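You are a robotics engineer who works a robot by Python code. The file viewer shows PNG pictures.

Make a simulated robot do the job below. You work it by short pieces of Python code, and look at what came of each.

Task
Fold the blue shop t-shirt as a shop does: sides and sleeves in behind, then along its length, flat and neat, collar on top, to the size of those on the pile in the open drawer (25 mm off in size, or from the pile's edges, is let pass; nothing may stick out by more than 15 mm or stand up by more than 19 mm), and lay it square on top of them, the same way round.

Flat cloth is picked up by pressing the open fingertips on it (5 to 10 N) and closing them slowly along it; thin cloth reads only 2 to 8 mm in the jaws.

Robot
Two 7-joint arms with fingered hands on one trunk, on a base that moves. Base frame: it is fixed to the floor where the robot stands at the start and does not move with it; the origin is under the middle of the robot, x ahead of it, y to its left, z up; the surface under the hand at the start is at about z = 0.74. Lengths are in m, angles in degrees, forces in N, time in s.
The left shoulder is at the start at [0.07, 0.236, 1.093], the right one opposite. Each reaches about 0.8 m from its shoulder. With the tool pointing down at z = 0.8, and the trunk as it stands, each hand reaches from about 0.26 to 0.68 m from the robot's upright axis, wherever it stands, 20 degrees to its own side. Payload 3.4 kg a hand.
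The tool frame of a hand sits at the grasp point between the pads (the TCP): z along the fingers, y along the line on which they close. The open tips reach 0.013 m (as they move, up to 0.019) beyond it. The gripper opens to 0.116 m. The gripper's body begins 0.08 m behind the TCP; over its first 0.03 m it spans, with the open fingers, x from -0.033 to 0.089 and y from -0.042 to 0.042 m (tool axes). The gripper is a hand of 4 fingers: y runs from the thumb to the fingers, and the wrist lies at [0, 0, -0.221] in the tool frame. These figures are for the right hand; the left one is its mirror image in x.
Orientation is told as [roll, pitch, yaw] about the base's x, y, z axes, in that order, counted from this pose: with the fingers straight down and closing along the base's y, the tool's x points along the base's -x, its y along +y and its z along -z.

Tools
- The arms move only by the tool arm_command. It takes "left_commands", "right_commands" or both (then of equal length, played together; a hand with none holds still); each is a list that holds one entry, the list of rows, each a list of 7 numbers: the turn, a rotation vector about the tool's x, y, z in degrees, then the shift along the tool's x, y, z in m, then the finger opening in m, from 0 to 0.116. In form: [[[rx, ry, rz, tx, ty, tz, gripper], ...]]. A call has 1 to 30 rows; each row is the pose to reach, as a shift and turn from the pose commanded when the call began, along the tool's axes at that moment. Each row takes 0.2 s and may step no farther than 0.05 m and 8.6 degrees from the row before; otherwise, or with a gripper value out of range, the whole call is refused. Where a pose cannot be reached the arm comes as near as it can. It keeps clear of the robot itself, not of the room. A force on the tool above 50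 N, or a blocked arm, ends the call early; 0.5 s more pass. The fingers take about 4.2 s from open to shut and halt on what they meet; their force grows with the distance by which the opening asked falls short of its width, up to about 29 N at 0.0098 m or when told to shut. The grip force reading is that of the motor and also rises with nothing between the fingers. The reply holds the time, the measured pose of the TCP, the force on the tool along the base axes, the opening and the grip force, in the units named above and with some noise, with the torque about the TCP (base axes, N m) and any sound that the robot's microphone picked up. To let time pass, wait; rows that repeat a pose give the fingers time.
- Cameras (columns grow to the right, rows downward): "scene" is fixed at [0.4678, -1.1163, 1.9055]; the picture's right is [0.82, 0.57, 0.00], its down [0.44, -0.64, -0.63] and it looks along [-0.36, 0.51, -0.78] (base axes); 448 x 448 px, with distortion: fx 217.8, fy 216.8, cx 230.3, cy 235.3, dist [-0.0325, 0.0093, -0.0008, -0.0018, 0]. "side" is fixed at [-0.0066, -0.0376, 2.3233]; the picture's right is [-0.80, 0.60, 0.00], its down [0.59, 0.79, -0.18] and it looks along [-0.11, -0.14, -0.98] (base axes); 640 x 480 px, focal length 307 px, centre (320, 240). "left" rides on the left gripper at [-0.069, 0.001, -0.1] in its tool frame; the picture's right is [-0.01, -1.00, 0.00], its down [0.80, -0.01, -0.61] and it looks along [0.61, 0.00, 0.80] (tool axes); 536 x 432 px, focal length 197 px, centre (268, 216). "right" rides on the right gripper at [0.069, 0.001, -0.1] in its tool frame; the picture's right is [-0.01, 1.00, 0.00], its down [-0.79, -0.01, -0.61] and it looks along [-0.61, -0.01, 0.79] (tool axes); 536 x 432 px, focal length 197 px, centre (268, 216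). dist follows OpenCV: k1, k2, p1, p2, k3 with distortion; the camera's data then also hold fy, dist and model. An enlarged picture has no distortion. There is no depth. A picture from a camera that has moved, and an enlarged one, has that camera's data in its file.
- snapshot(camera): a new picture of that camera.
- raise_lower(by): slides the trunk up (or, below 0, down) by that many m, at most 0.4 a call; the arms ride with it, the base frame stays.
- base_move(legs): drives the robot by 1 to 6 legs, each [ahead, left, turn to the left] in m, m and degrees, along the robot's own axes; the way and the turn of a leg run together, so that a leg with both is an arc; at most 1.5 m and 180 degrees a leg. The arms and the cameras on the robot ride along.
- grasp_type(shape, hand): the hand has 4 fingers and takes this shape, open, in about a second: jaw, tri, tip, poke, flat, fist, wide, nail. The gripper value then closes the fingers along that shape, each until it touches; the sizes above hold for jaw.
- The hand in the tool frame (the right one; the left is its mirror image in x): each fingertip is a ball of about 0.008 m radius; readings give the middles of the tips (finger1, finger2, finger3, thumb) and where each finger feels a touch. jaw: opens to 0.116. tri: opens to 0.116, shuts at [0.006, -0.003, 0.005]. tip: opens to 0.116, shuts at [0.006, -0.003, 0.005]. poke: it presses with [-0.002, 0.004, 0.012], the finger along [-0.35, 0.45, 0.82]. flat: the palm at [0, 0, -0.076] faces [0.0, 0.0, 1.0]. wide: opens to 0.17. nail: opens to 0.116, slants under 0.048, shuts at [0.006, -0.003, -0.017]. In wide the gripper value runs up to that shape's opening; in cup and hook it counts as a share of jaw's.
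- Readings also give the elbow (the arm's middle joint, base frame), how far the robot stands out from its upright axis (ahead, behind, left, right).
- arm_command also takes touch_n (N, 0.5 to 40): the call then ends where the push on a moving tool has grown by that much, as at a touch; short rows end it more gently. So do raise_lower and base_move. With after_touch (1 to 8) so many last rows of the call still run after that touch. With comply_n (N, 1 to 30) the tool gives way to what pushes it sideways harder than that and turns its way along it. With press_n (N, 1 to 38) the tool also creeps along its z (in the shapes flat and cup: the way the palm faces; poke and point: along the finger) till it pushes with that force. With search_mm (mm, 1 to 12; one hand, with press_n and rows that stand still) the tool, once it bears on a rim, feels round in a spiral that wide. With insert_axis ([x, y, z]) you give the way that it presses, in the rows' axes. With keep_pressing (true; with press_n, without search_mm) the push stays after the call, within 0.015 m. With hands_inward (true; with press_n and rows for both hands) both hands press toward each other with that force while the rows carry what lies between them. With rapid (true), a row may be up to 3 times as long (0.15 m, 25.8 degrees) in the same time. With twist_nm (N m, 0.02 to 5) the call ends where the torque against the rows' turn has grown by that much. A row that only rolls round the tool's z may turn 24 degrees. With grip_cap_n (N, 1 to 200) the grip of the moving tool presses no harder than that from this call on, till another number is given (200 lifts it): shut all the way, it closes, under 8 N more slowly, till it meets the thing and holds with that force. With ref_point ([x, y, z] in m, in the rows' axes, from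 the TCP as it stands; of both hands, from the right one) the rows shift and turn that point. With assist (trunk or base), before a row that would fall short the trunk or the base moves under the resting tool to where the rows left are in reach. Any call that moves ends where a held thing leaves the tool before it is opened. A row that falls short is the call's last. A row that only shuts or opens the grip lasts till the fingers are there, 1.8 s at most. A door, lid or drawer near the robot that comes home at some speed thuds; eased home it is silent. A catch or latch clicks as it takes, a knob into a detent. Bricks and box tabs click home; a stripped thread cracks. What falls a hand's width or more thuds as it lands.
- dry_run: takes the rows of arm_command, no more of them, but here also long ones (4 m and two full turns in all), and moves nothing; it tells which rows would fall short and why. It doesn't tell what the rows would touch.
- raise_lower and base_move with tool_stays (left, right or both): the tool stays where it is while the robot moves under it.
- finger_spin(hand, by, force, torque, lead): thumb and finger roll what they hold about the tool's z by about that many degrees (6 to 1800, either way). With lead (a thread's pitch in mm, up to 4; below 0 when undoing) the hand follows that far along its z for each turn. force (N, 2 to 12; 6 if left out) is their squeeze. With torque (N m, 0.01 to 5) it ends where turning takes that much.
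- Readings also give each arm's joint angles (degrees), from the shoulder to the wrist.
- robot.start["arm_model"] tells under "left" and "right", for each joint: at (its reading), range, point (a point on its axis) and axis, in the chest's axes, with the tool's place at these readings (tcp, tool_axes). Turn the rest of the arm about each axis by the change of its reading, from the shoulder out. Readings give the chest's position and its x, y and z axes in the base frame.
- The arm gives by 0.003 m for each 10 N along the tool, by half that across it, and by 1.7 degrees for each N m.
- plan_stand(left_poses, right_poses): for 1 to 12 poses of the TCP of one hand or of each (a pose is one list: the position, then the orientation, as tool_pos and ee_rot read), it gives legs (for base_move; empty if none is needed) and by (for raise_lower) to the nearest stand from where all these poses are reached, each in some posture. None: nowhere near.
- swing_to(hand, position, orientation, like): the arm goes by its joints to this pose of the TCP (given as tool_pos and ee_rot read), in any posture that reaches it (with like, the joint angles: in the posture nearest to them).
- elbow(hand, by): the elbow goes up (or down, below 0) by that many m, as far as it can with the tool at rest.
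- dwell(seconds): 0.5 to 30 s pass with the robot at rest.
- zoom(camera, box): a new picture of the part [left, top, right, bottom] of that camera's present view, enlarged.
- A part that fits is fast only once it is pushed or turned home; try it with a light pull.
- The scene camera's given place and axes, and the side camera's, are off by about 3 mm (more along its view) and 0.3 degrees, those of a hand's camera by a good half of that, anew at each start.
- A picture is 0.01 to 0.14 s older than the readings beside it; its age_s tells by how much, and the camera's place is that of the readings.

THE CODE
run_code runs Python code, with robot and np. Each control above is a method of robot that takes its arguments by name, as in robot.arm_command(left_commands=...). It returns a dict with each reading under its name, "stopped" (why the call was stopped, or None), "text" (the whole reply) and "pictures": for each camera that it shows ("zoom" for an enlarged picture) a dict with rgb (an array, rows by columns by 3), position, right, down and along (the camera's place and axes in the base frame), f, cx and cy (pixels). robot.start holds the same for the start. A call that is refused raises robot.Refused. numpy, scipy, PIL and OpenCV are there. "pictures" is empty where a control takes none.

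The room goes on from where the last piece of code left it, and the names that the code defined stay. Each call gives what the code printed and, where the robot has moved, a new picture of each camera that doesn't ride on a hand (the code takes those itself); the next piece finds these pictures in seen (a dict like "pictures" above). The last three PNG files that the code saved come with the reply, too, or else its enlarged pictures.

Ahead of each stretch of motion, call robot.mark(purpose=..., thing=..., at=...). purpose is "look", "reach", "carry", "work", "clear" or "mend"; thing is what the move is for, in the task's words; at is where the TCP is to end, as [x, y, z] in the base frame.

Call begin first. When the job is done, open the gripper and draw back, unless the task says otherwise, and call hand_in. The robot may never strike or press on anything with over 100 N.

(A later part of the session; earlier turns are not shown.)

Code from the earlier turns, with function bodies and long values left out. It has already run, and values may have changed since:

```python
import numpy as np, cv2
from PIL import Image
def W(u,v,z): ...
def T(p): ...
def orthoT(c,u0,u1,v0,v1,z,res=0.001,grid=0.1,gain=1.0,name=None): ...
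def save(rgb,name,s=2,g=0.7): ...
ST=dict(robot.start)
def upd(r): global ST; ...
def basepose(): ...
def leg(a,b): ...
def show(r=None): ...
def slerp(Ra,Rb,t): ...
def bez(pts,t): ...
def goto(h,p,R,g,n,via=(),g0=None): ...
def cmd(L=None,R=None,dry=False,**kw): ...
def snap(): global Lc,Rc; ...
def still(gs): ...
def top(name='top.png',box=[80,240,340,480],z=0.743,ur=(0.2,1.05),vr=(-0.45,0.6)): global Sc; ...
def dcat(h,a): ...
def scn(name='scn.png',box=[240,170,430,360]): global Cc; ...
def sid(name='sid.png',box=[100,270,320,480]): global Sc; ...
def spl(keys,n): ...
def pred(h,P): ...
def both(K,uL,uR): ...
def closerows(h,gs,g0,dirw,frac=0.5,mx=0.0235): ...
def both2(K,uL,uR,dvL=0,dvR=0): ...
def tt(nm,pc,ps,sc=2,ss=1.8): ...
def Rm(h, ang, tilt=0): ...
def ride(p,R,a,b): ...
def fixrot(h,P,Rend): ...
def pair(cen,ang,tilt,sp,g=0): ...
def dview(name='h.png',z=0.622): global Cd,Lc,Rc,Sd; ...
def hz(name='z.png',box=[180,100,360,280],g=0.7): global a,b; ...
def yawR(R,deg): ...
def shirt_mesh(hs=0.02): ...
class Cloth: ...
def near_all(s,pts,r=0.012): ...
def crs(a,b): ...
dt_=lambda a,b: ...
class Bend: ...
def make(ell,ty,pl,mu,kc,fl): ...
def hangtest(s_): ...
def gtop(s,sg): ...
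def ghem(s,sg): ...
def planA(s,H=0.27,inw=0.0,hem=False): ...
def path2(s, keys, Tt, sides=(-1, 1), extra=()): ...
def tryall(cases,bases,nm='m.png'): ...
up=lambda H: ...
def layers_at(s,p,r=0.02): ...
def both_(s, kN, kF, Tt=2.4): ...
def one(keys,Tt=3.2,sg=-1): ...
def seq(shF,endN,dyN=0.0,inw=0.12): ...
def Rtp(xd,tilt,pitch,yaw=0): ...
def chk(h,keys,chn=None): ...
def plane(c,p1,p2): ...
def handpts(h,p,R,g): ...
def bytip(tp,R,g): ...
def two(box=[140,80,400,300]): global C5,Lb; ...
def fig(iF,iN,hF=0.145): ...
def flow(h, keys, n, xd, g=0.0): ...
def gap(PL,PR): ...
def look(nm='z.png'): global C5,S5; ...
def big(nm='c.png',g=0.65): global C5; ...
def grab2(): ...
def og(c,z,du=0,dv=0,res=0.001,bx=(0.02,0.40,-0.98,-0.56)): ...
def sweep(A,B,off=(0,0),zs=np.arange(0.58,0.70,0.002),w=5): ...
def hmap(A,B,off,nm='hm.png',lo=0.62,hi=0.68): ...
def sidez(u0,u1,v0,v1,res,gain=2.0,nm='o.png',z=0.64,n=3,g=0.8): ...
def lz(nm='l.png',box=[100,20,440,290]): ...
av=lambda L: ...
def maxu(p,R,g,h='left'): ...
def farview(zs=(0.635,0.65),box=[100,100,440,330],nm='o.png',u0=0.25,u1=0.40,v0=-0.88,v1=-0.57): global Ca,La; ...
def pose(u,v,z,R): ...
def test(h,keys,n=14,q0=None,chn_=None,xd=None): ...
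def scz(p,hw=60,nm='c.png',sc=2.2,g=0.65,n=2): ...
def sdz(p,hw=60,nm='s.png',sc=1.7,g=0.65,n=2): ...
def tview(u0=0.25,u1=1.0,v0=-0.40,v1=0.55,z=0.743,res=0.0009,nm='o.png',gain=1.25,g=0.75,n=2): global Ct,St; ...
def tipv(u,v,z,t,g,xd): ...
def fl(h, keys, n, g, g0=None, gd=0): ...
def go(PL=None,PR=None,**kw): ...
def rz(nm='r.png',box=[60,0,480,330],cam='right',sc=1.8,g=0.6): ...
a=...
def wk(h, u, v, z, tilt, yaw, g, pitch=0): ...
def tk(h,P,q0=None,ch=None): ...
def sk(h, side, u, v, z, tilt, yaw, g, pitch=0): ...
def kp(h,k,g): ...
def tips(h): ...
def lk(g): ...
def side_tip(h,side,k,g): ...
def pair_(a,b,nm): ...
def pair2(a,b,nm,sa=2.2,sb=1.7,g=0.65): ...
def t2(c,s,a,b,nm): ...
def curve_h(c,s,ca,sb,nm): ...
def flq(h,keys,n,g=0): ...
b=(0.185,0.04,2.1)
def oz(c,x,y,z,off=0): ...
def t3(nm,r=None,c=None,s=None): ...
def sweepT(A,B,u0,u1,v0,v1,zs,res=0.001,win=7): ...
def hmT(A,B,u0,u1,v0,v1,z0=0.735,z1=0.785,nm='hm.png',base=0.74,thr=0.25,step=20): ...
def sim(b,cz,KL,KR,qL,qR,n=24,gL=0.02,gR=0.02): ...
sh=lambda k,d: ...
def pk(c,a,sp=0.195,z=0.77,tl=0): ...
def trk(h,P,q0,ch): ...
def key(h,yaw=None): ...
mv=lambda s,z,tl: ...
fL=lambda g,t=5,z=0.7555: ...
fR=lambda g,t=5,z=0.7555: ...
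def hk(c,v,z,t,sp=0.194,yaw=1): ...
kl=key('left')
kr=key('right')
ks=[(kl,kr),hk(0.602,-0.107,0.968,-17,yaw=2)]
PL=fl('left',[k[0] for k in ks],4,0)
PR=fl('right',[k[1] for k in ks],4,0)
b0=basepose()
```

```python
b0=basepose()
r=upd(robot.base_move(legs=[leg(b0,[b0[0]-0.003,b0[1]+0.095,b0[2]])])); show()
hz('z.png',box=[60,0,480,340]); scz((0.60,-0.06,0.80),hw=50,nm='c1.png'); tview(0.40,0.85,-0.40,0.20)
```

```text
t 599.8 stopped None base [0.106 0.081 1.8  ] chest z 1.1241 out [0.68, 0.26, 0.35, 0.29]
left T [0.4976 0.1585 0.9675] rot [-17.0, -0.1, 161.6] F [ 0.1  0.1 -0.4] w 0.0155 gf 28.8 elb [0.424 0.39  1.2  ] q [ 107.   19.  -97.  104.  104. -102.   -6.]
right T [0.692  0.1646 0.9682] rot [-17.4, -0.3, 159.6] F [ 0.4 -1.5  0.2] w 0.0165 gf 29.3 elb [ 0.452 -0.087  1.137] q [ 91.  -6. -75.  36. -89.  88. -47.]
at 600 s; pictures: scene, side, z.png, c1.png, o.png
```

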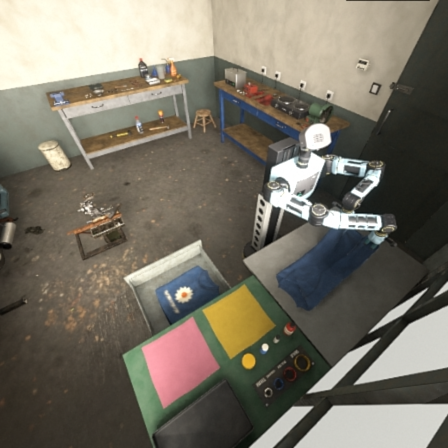

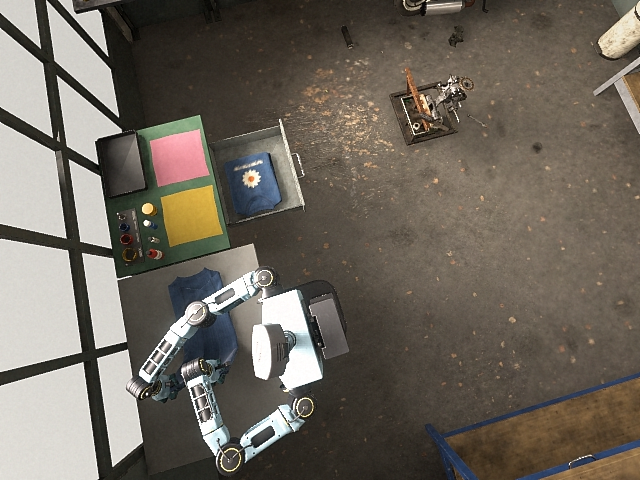

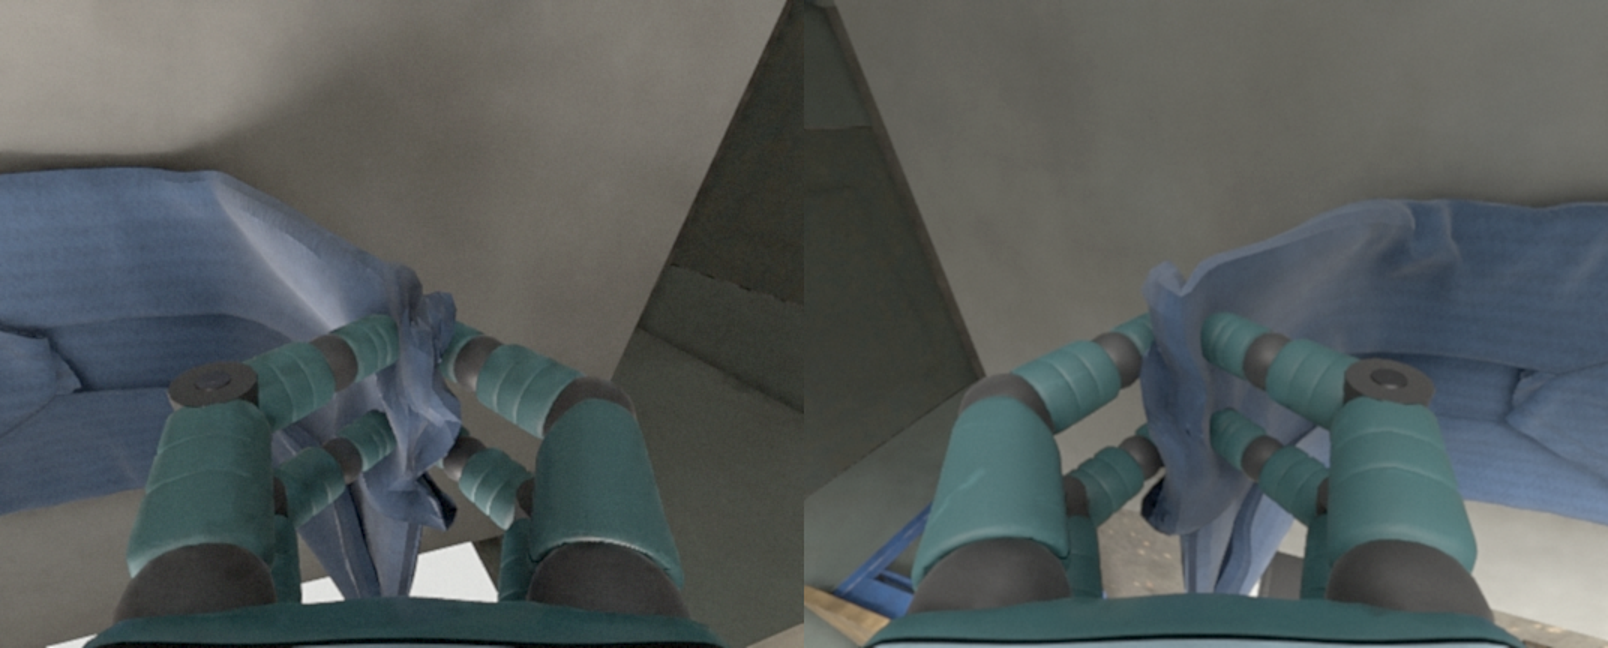

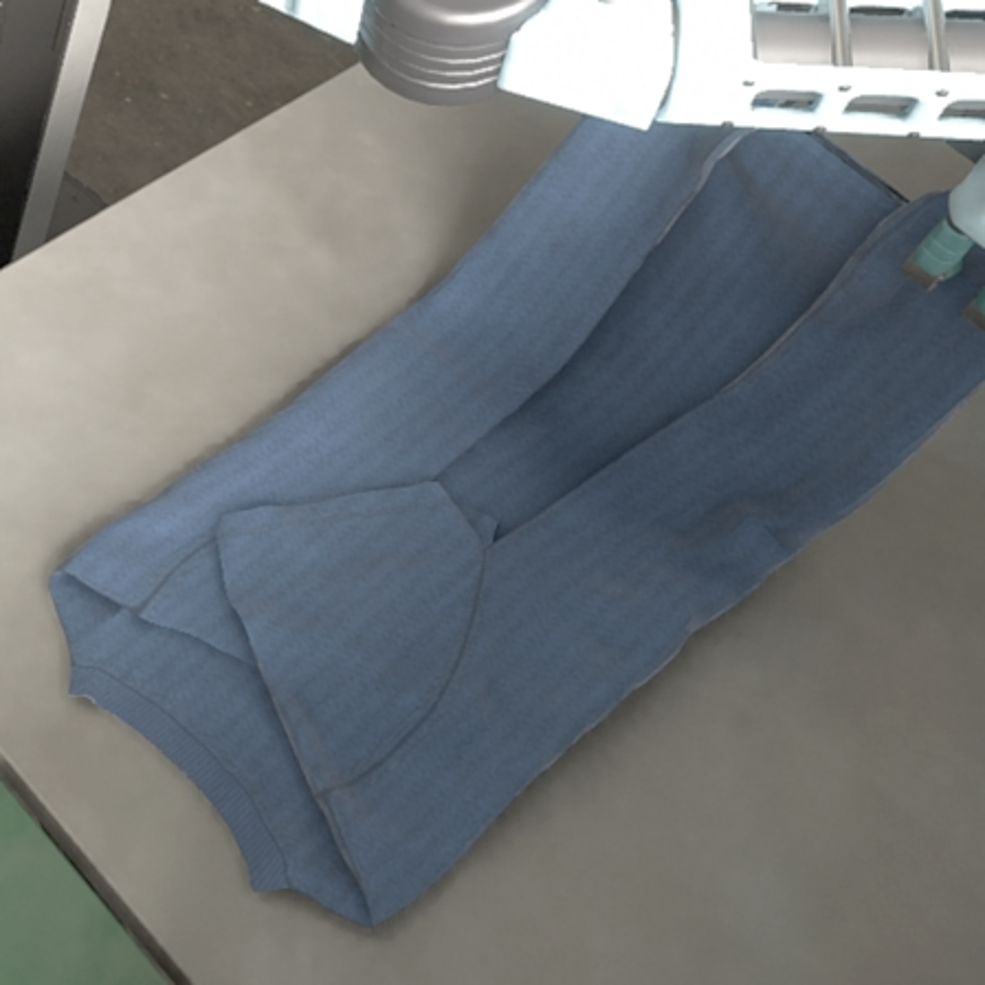

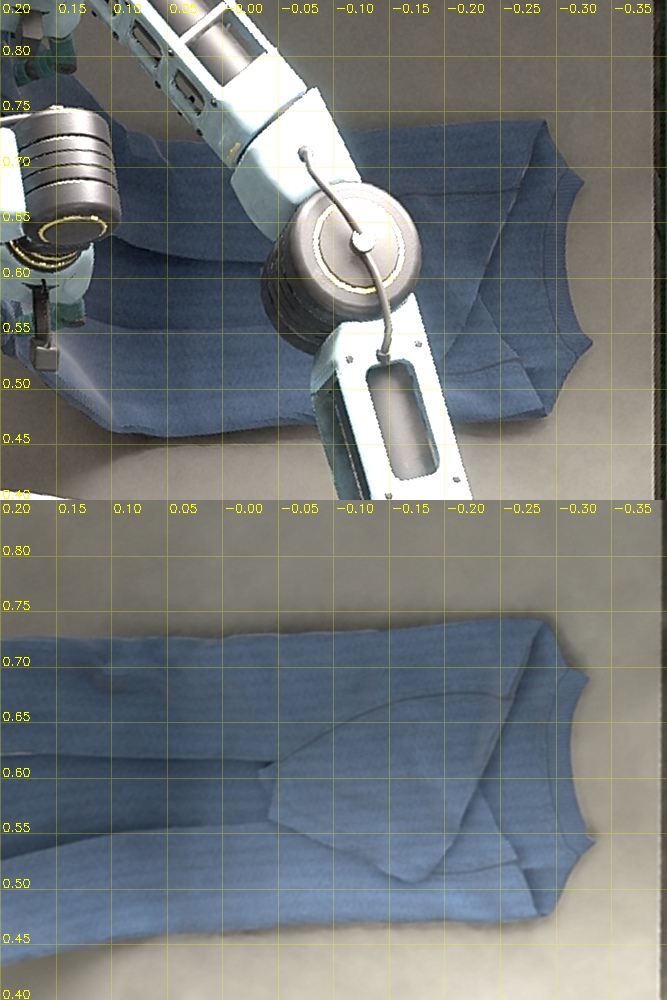

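```python
robot.mark(purpose='work',thing='blue shop t-shirt',at=list(W(0.704,-0.21,0.785)))
b0=basepose()
r=upd(robot.base_move(legs=[leg(b0,[b0[0]+0.008,b0[1]-0.215,b0[2]])])); show()
hz('z.png',box=[60,0,480,340]); A0,B0=a,b; tview(0.40,0.85,-0.40,0.20)
snap(); Image.fromarray(np.hstack([orthoT(c,0.40,0.80,-0.38,0.12,0.748,res=0.0007,grid=0.05,gain=1.3) for c in (Lc,Rc)])).save('h.png')
```

```text
t 602.2 stopped None base [ 0.115 -0.133  1.5  ] chest z 1.1241 out [0.68, 0.26, 0.35, 0.3]
left T [ 0.5059 -0.0583  0.9676] rot [-17.1, -0.1, 161.5] F [ 0.4 -0.2 -0.4] w 0.0155 gf 29.1 elb [0.433 0.173 1.2  ] q [ 107.   19.  -97.  104.  104. -102.   -6.]
right T [ 0.7003 -0.0526  0.9681] rot [-17.4, -0.3, 159.5] F [ 0.1 -1.8  0.2] w 0.0165 gf 28.9 elb [ 0.46  -0.302  1.137] q [ 91.  -6. -75.  36. -89.  88. -47.]
at 603 s; pictures: scene, side, z.png, o.png, h.png
```

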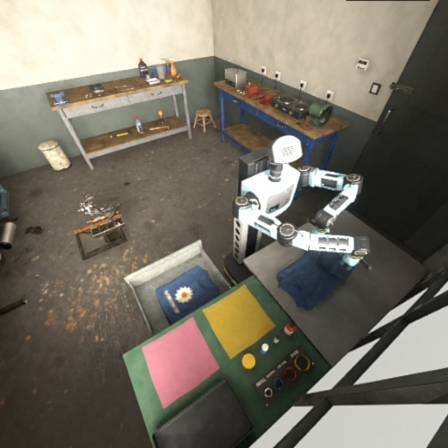

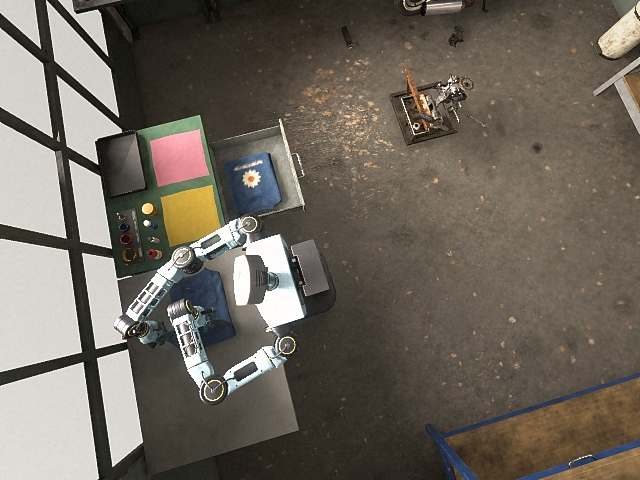

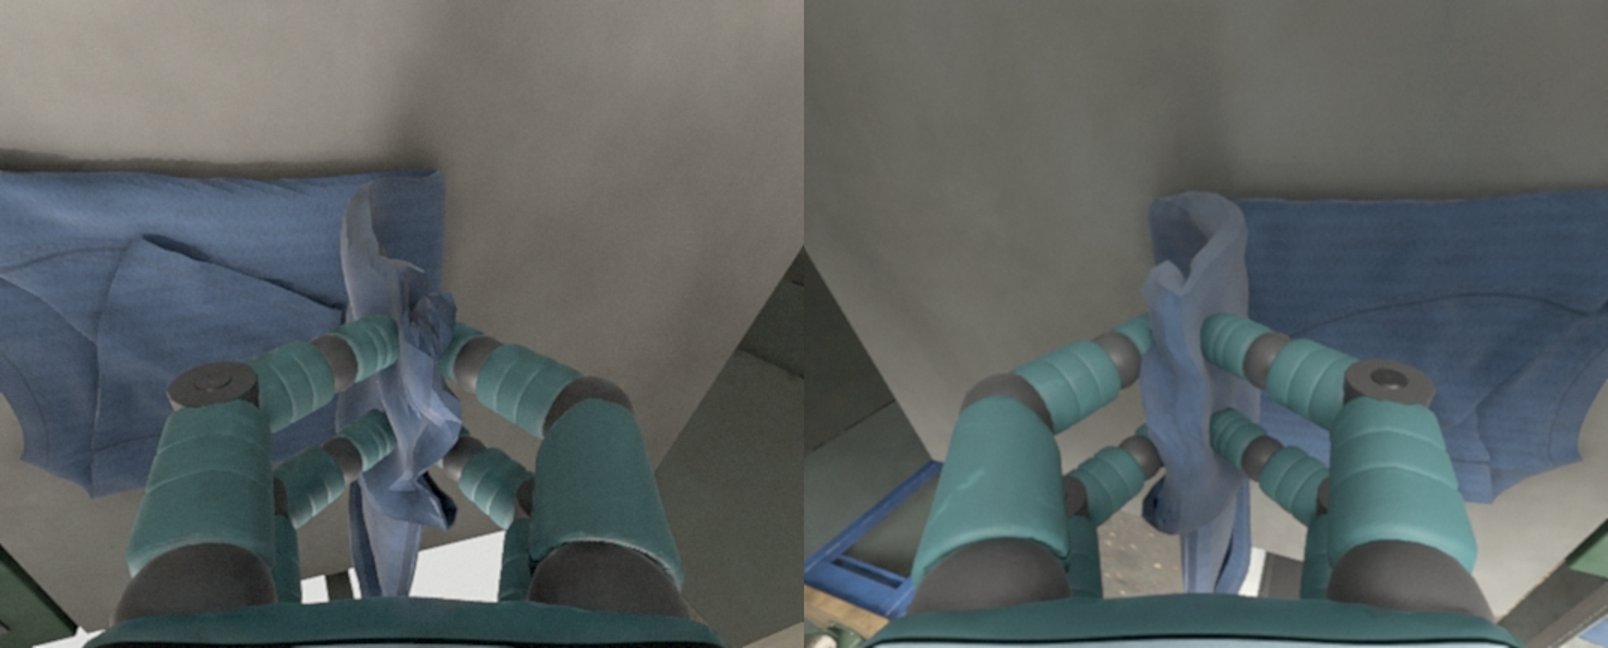

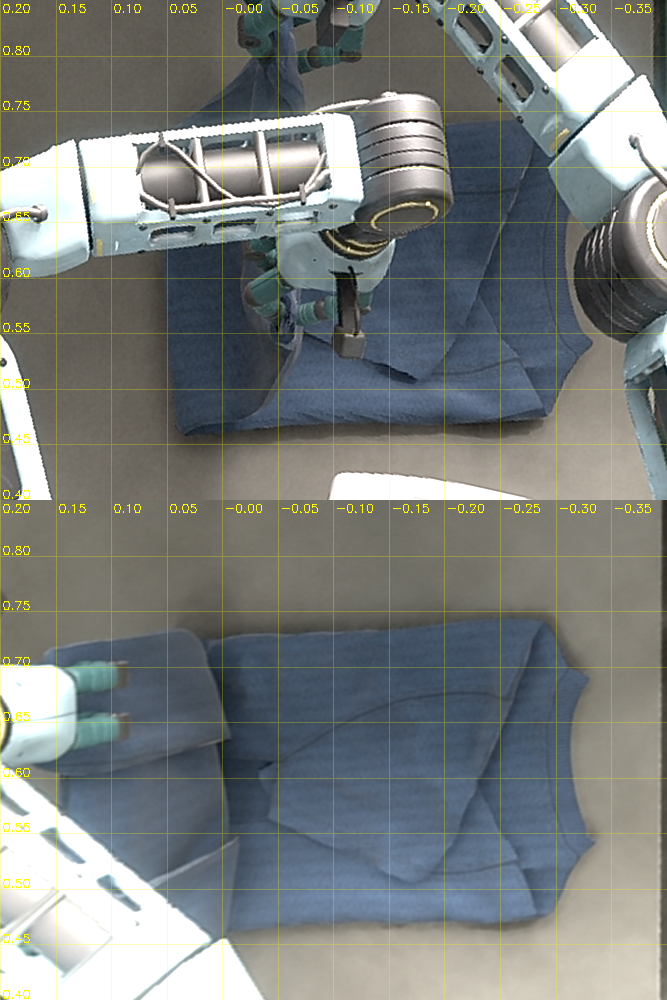

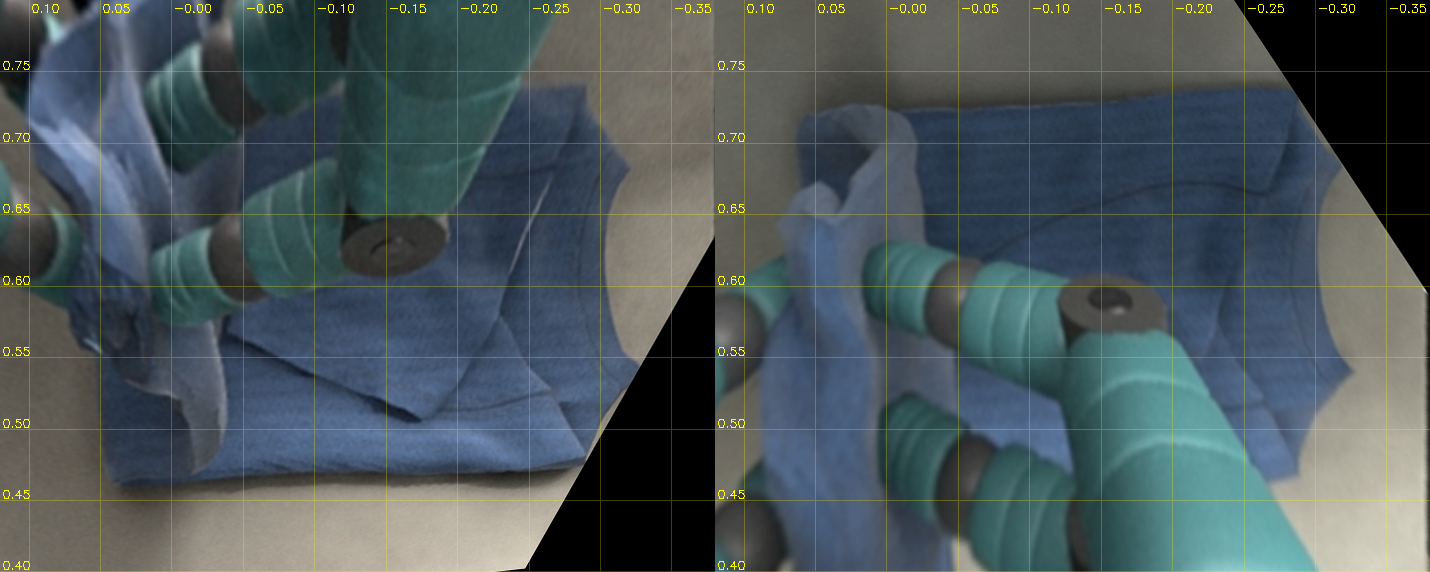

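```python
kl=key('left'); kr=key('right')
ks=[(kl,kr),hk(0.604,-0.10,0.955,-16,yaw=2),hk(0.605,-0.143,0.915,-15,yaw=2),hk(0.606,-0.181,0.87,-14,yaw=2),hk(0.607,-0.206,0.83,-13,yaw=2),hk(0.607,-0.224,0.79,-12,yaw=2)]
PL=fl('left',[k[0] for k in ks],20,0); PR=fl('right',[k[1] for k in ks],20,0); tk('left',PL); tk('right',PR)
r=go(PL,PR)
hz('z.png',box=[60,0,480,340]); scz((0.60,-0.14,0.77),hw=46,nm='c1.png'); tview(0.40,0.85,-0.40,0.20)
```

```text
left err 0.0 0.0 q [86.0, -17.0, -109.0, 65.0, 92.0, -84.0, -7.0] margin 6 1 elbow [0.43, 0.01, 1.1] zmin 1.1
right err 0.0 0.0 q [73.0, 21.0, -81.0, 57.0, -95.0, 76.0, -55.0] margin 18 1 elbow [0.45, -0.43, 1.05] zmin 1.05
t 608.3 stopped None base [ 0.115 -0.133  1.6  ] chest z 1.1242 out [0.68, 0.26, 0.3, 0.38]
left T [ 0.5099 -0.2268  0.7903] rot [-11.9, 0.0, 161.8] F [-0.1  0.4  0.3] w 0.0152 gf 28.6 elb [0.435 0.011 1.098] q [  86.  -16. -108.   67.   92.  -84.   -6.]
right T [ 0.7033 -0.221   0.7897] rot [-12.2, 0.0, 159.6] F [ 0.5 -0.2  0.6] w 0.0165 gf 28.0 elb [ 0.449 -0.434  1.05 ] q [ 73.  22. -82.  59. -95.  76. -54.]
at 608 s; pictures: scene, side, z.png, c1.png, o.png
```

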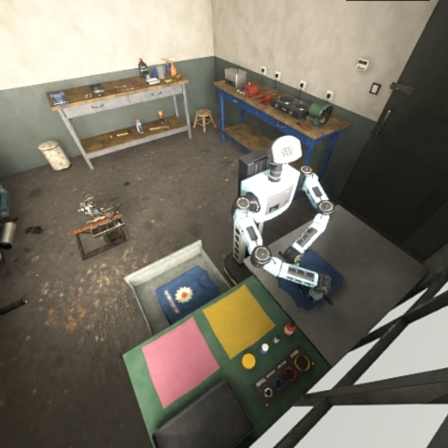

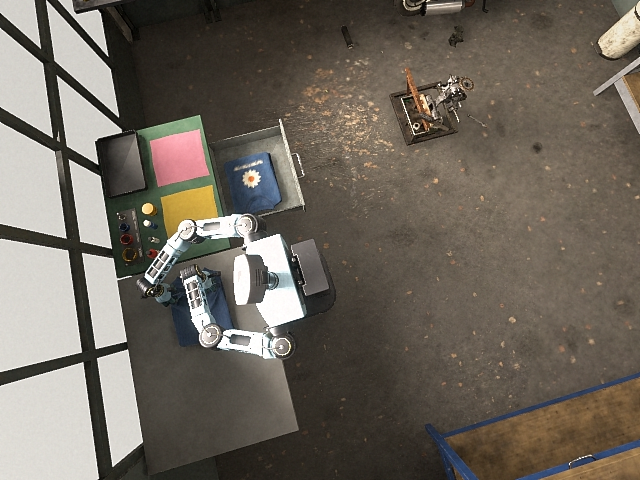

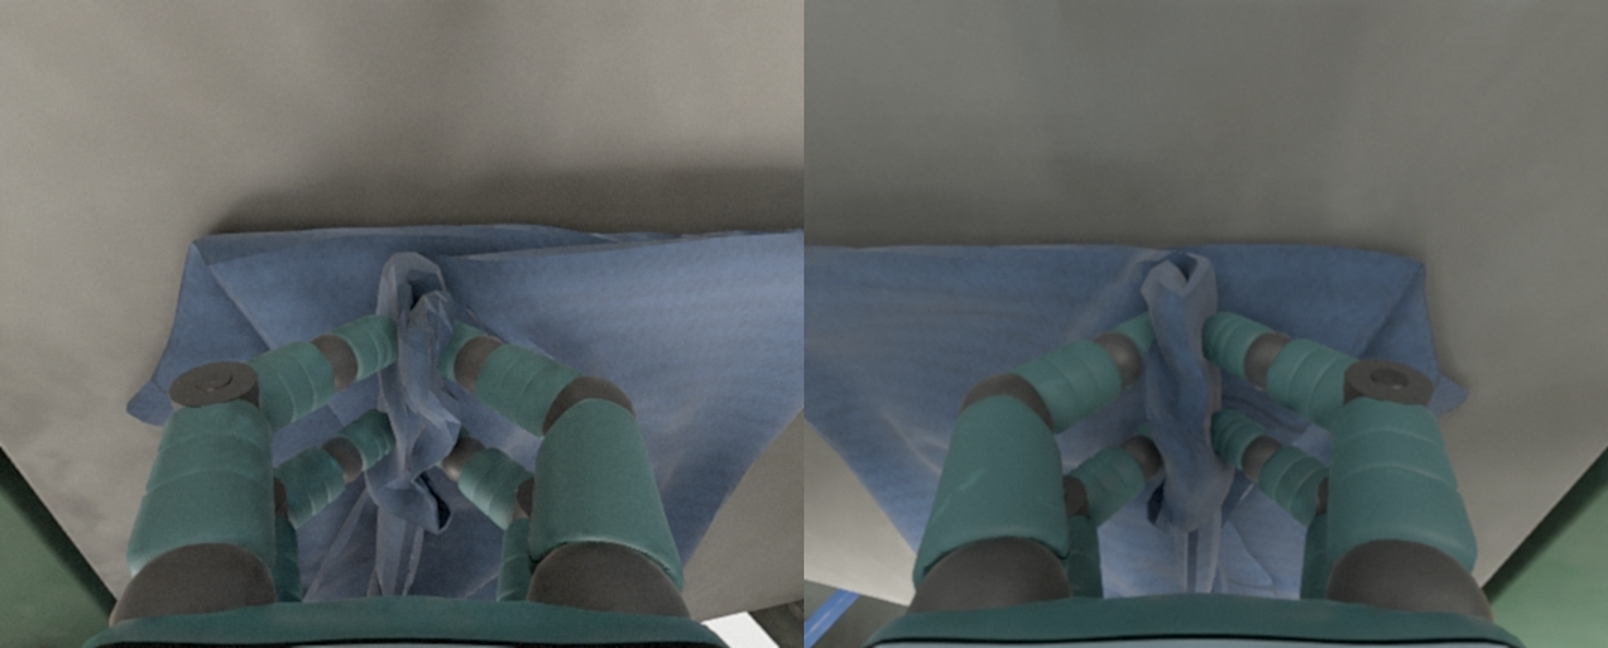

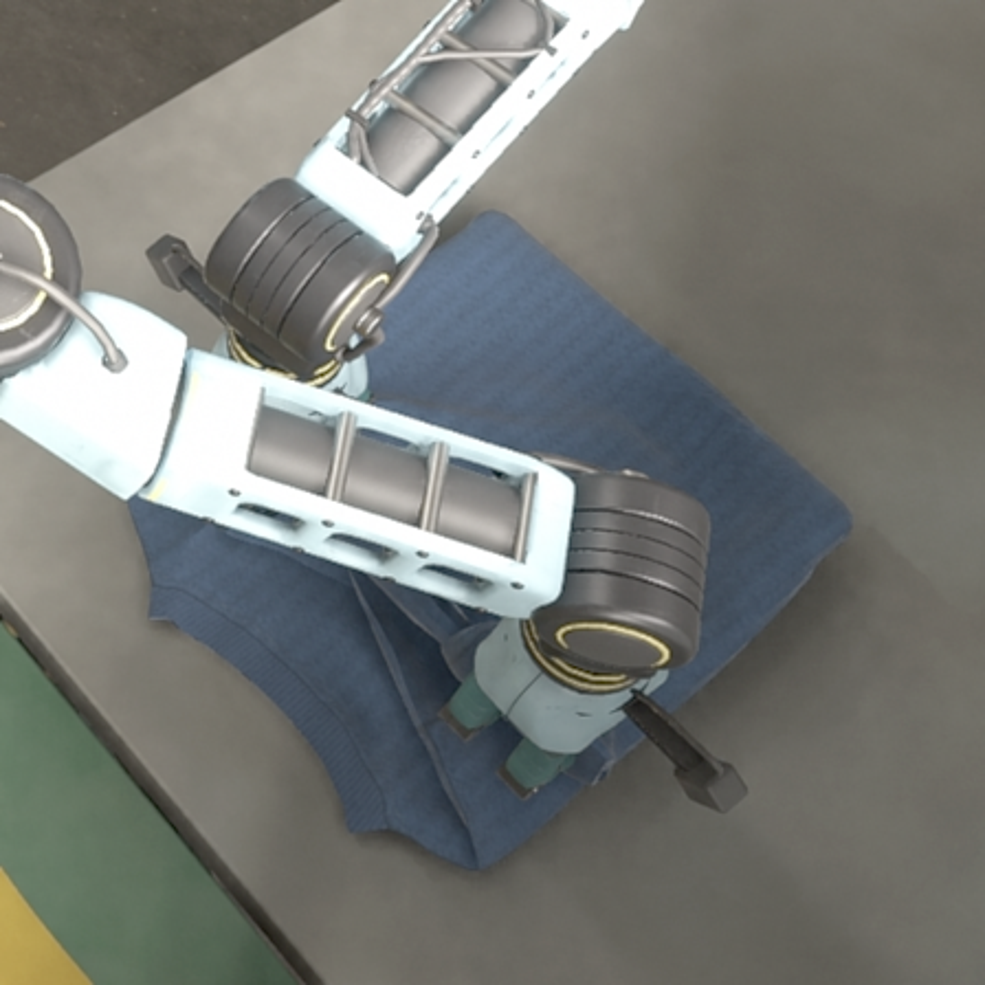

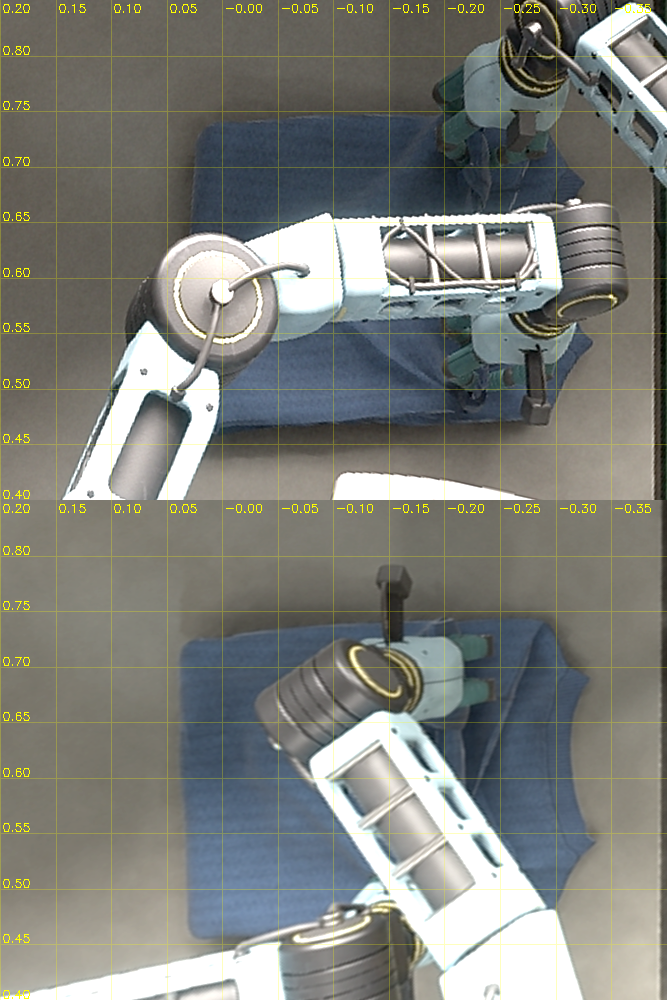

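```python
show()
print(key('left'),key('right'))
```

```text
t 608.3 stopped None base [ 0.115 -0.133  1.6  ] chest z 1.1242 out [0.68, 0.26, 0.3, 0.38]
left T [ 0.5099 -0.2268  0.7903] rot [-11.9, 0.0, 161.8] F [-0.1  0.4  0.3] w 0.0152 gf 28.6 elb [0.435 0.011 1.098] q [  86.  -16. -108.   67.   92.  -84.   -6.]
right T [ 0.7033 -0.221   0.7897] rot [-12.2, 0.0, 159.6] F [ 0.5 -0.2  0.6] w 0.0165 gf 28.0 elb [ 0.449 -0.434  1.05 ] q [ 73.  22. -82.  59. -95.  76. -54.]
(np.float64(0.509904257955381), np.float64(-0.22676681353093153), np.float64(0.7903), np.float64(-11.8999976859707), np.float64(4.662514585529465e-08), np.float64(3.0999993751515547)) (np.float64(0.7033265736019227), np.float64(-0.2210128748860097), np.float64(0.7897), np.float64(12.199999999779129), np.float64(5.163282752113557e-09), np.float64(180.90000000017807))
at 608 s; pictures: none, as the robot has not moved
```

```python
cD=scz((0.60,-0.17,0.75),hw=50,nm='c.png',n=4)
sD=sdz((0.60,-0.17,0.75),hw=60,nm='s.png',n=4)
snap(); save(np.hstack([Lc['rgb'],Rc['rgb']]),'h.png',1.4,0.7)
```

```text
at 608 s; pictures: c.png, s.png, h.png
```

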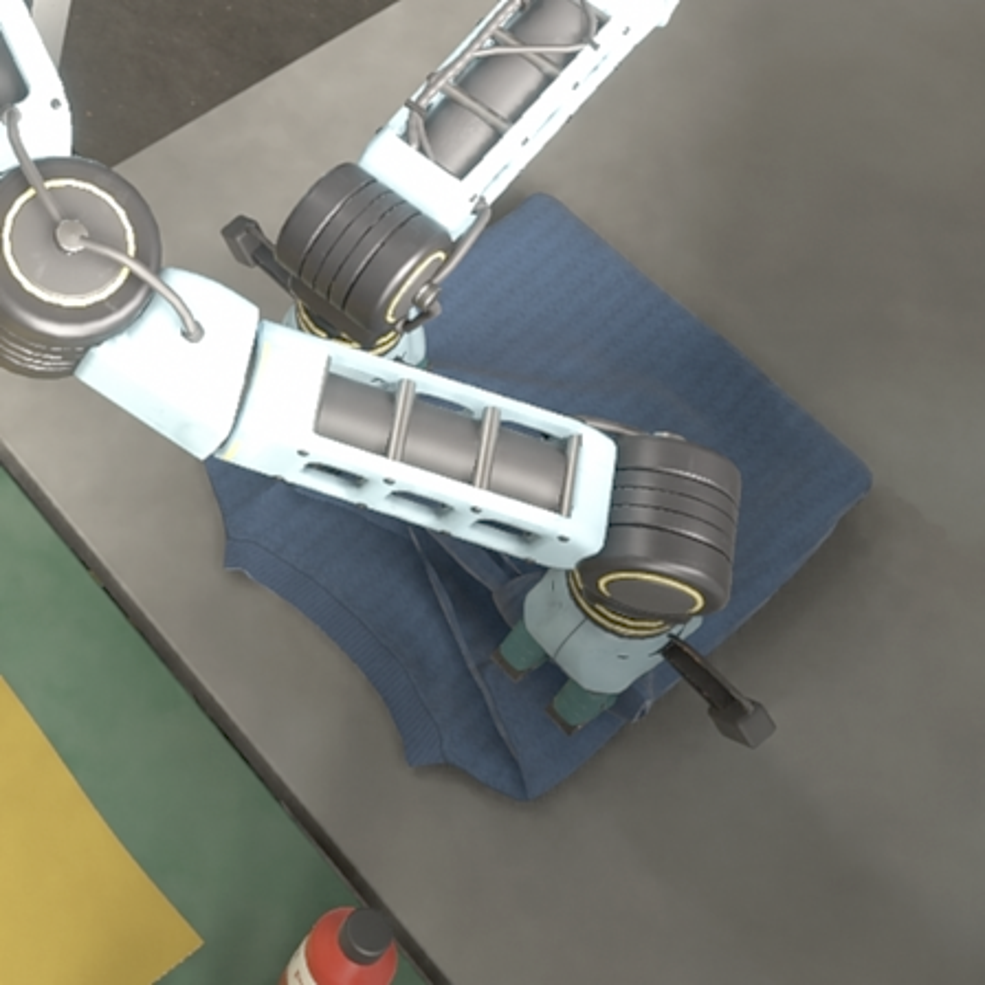

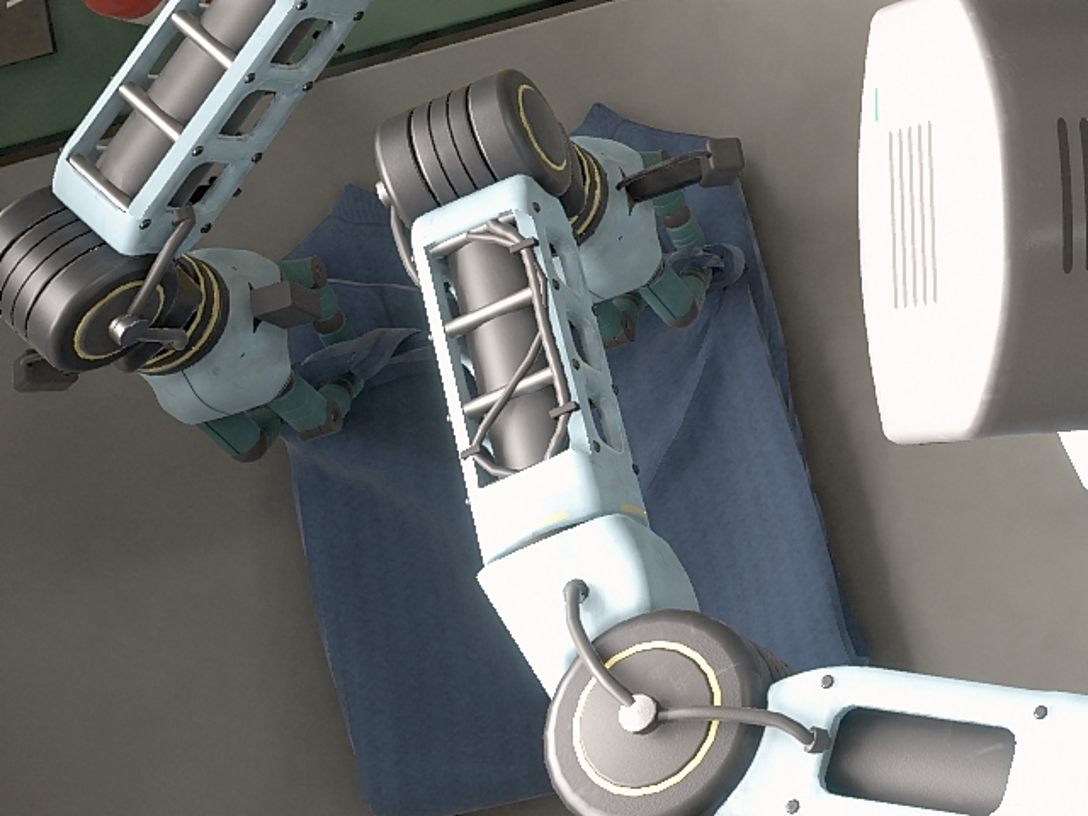

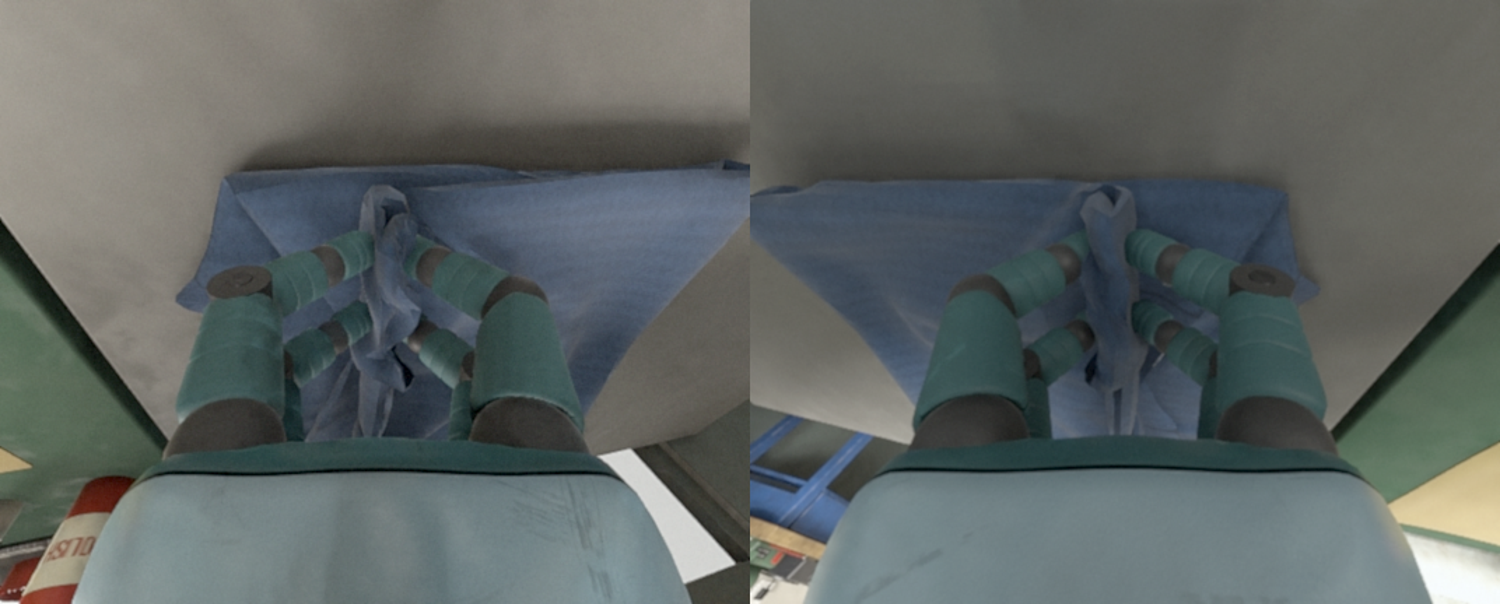

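```python
hz('z.png',box=[190,100,370,320],g=0.6)
for h in ('left','right'):
    print({k:v for k,v in ST.items() if k.startswith(h) and ('tip' in k or 'finger' in k or 'touch' in k)})
```

```text
{'left_fingertips': [[-0.0191, 0.0075, 0.0008], [0.0198, 0.0067, 0.0017], [0.0193, -0.0109, 0.0031], [-0.0174, -0.0114, 0.0011]], 'left_touch': [[-0.0195, 0.0301, 0.0125], [0.017, 0.0305, 0.0122], None, None]}
{'right_fingertips': [[0.019, 0.0067, 0.0014], [-0.0194, 0.0086, 0.0022], [-0.019, -0.0091, 0.0026], [0.0179, -0.0121, 0.002]]}
at 608 s; pictures: z.png
```

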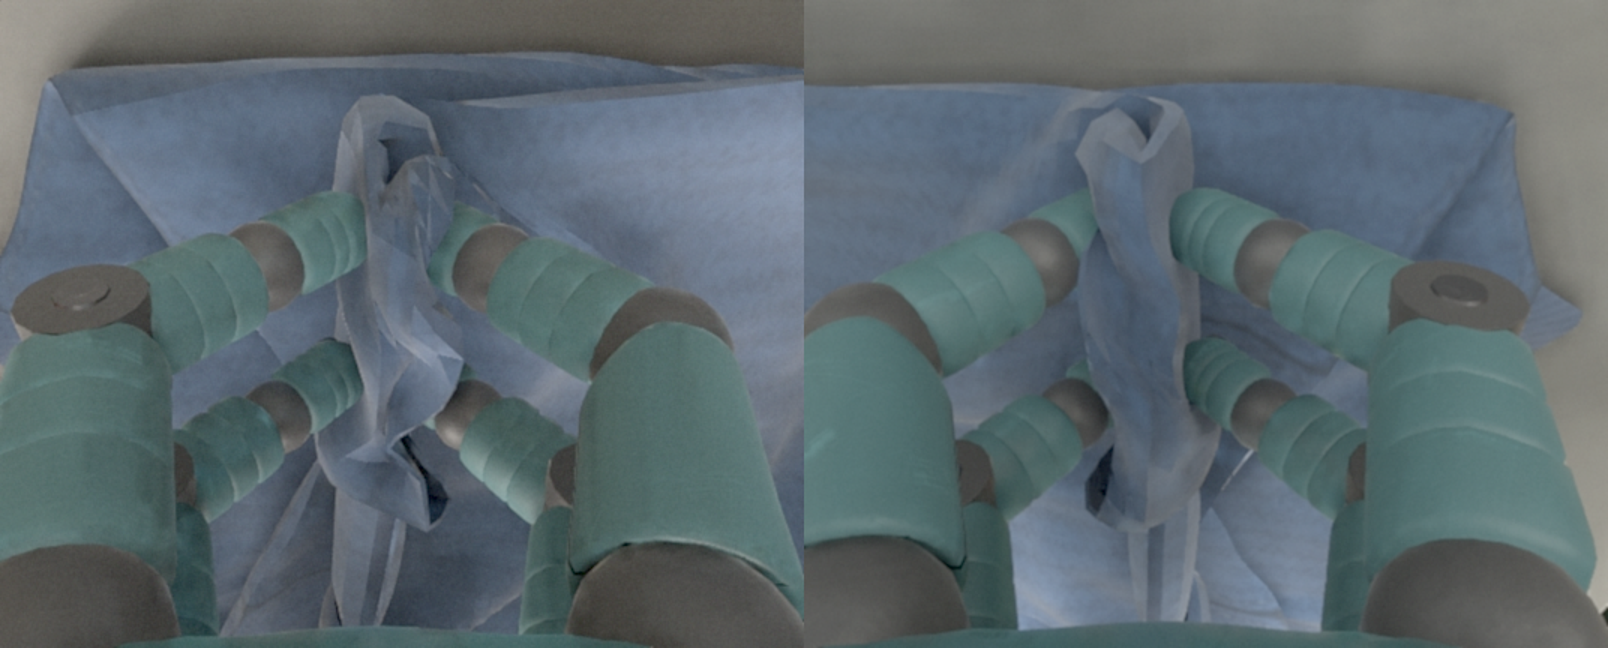

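```python
kL,kR=key('left'),key('right')
gL,gR=ST['left_grip_width'],ST['right_grip_width']
# trailing (+v) tips: left side +1; right (yaw 180) side -1
tL=side_tip('left',1,kL,0.004); tR=side_tip('right',-1,kR,0.004)
print(np.round(tL,4),np.round(tR,4), np.round(side_tip('left',1,kL,gL),4))
PL=[];PR=[]
n=9
gs=np.linspace(0.015,0.056,n+1)[1:]
tL=side_tip('left',1,kL,0.015); tR=side_tip('right',-1,kR,0.015)
for i,g in enumerate(gs):
    s=(i+1)/n; lag=max(0.015,g-0.006)
    t=-12+7*s; dv=-0.012*max(0,(s-0.35)/0.65)**1.3; dz=-0.004*s
    PL.append(kp('left',sk('left',1,tL[0],tL[1]+dv,tL[2]+dz,t,kL[5],lag),g))
    PR.append(kp('right',sk('right',-1,tR[0],tR[1]+dv,tR[2]+dz,-t,kR[5],lag),g))
print(np.round([T(p[0]) for p in PL],4)); print(np.round([T(p[0]) for p in PR],4))
print(cmd(PL,PR,dry=True)['text'][:300])
```

```text
[ 0.5093 -0.216   0.7875] [ 0.7032 -0.2102  0.7869] [ 0.509  -0.2105  0.7886]
[[ 0.5099 -0.2267  0.79  ]
 [ 0.51   -0.2282  0.7895]
 [ 0.5101 -0.2305  0.789 ]
 [ 0.5102 -0.2337  0.7884]
 [ 0.5103 -0.2376  0.788 ]
 [ 0.5105 -0.2419  0.7876]
 [ 0.5106 -0.2463  0.7872]
 [ 0.5107 -0.251   0.7869]
 [ 0.5108 -0.2559  0.7867]]
[[ 0.7033 -0.221   0.7895]
 [ 0.7033 -0.2225  0.789 ]
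 [ 0.7034 -0.2247  0.7884]
 [ 0.7034 -0.2279  0.7879]
 [ 0.7035 -0.2318  0.7874]
 [ 0.7035 -0.2361  0.787 ]
 [ 0.7035 -0.2406  0.7867]
 [ 0.7036 -0.2453  0.7864]
 [ 0.7036 -0.2501  0.7862]]
every row is in reach
left fingertips at the last pose, as now bent (base frame): [[0.363, -0.425, 0.785], [0.399, -0.436, 0.785], [0.405, -0.419, 0.785], [0.37, -0.408, 0.786]]
right fingertips at the last pose, as now bent (base frame): [[0.581, -0.501, 0.785], [0.545, -0.49, 0.784], [0.551, -0.47
at 608 s; pictures: scene, side
```

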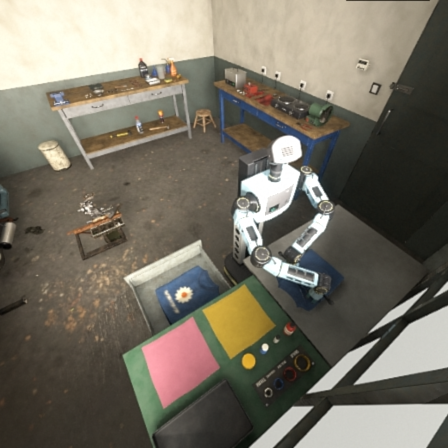

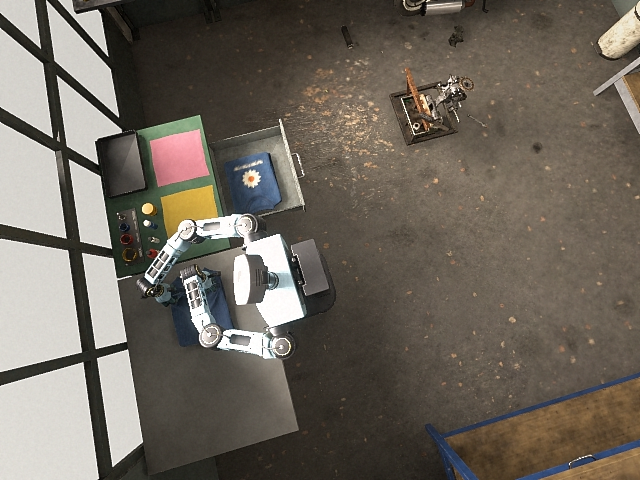

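```python
robot.mark(purpose='work',thing='blue shop t-shirt',at=[float(x) for x in PL[-1][0]])
r=go(PL,PR)
snap(); save(np.hstack([Lc['rgb'],Rc['rgb']]),'h.png',1.4,0.7)
hz('z.png',box=[150,90,390,320],g=0.6)
cD=scz((0.60,-0.22,0.75),hw=45,nm='c.png',n=2)
```

```text
t 611.2 stopped None base [ 0.115 -0.133  1.6  ] chest z 1.1242 out [0.68, 0.26, 0.3, 0.38]
left T [ 0.5109 -0.2557  0.7868] rot [-5.1, 0.0, 161.8] F [0.2 0.4 0. ] w 0.0558 gf 0.0 elb [0.434 0.009 1.091] q [  84.  -16. -106.   66.   90.  -79.   -6.]
right T [ 0.7039 -0.2497  0.7866] rot [-4.9, 0.1, 159.6] F [ 0.6 -0.3 -0.2] w 0.0558 gf 0.0 elb [ 0.451 -0.436  1.057] q [ 75.  22. -85.  60. -98.  79. -52.]
at 611 s; pictures: scene, side, h.png, z.png, c.png
```

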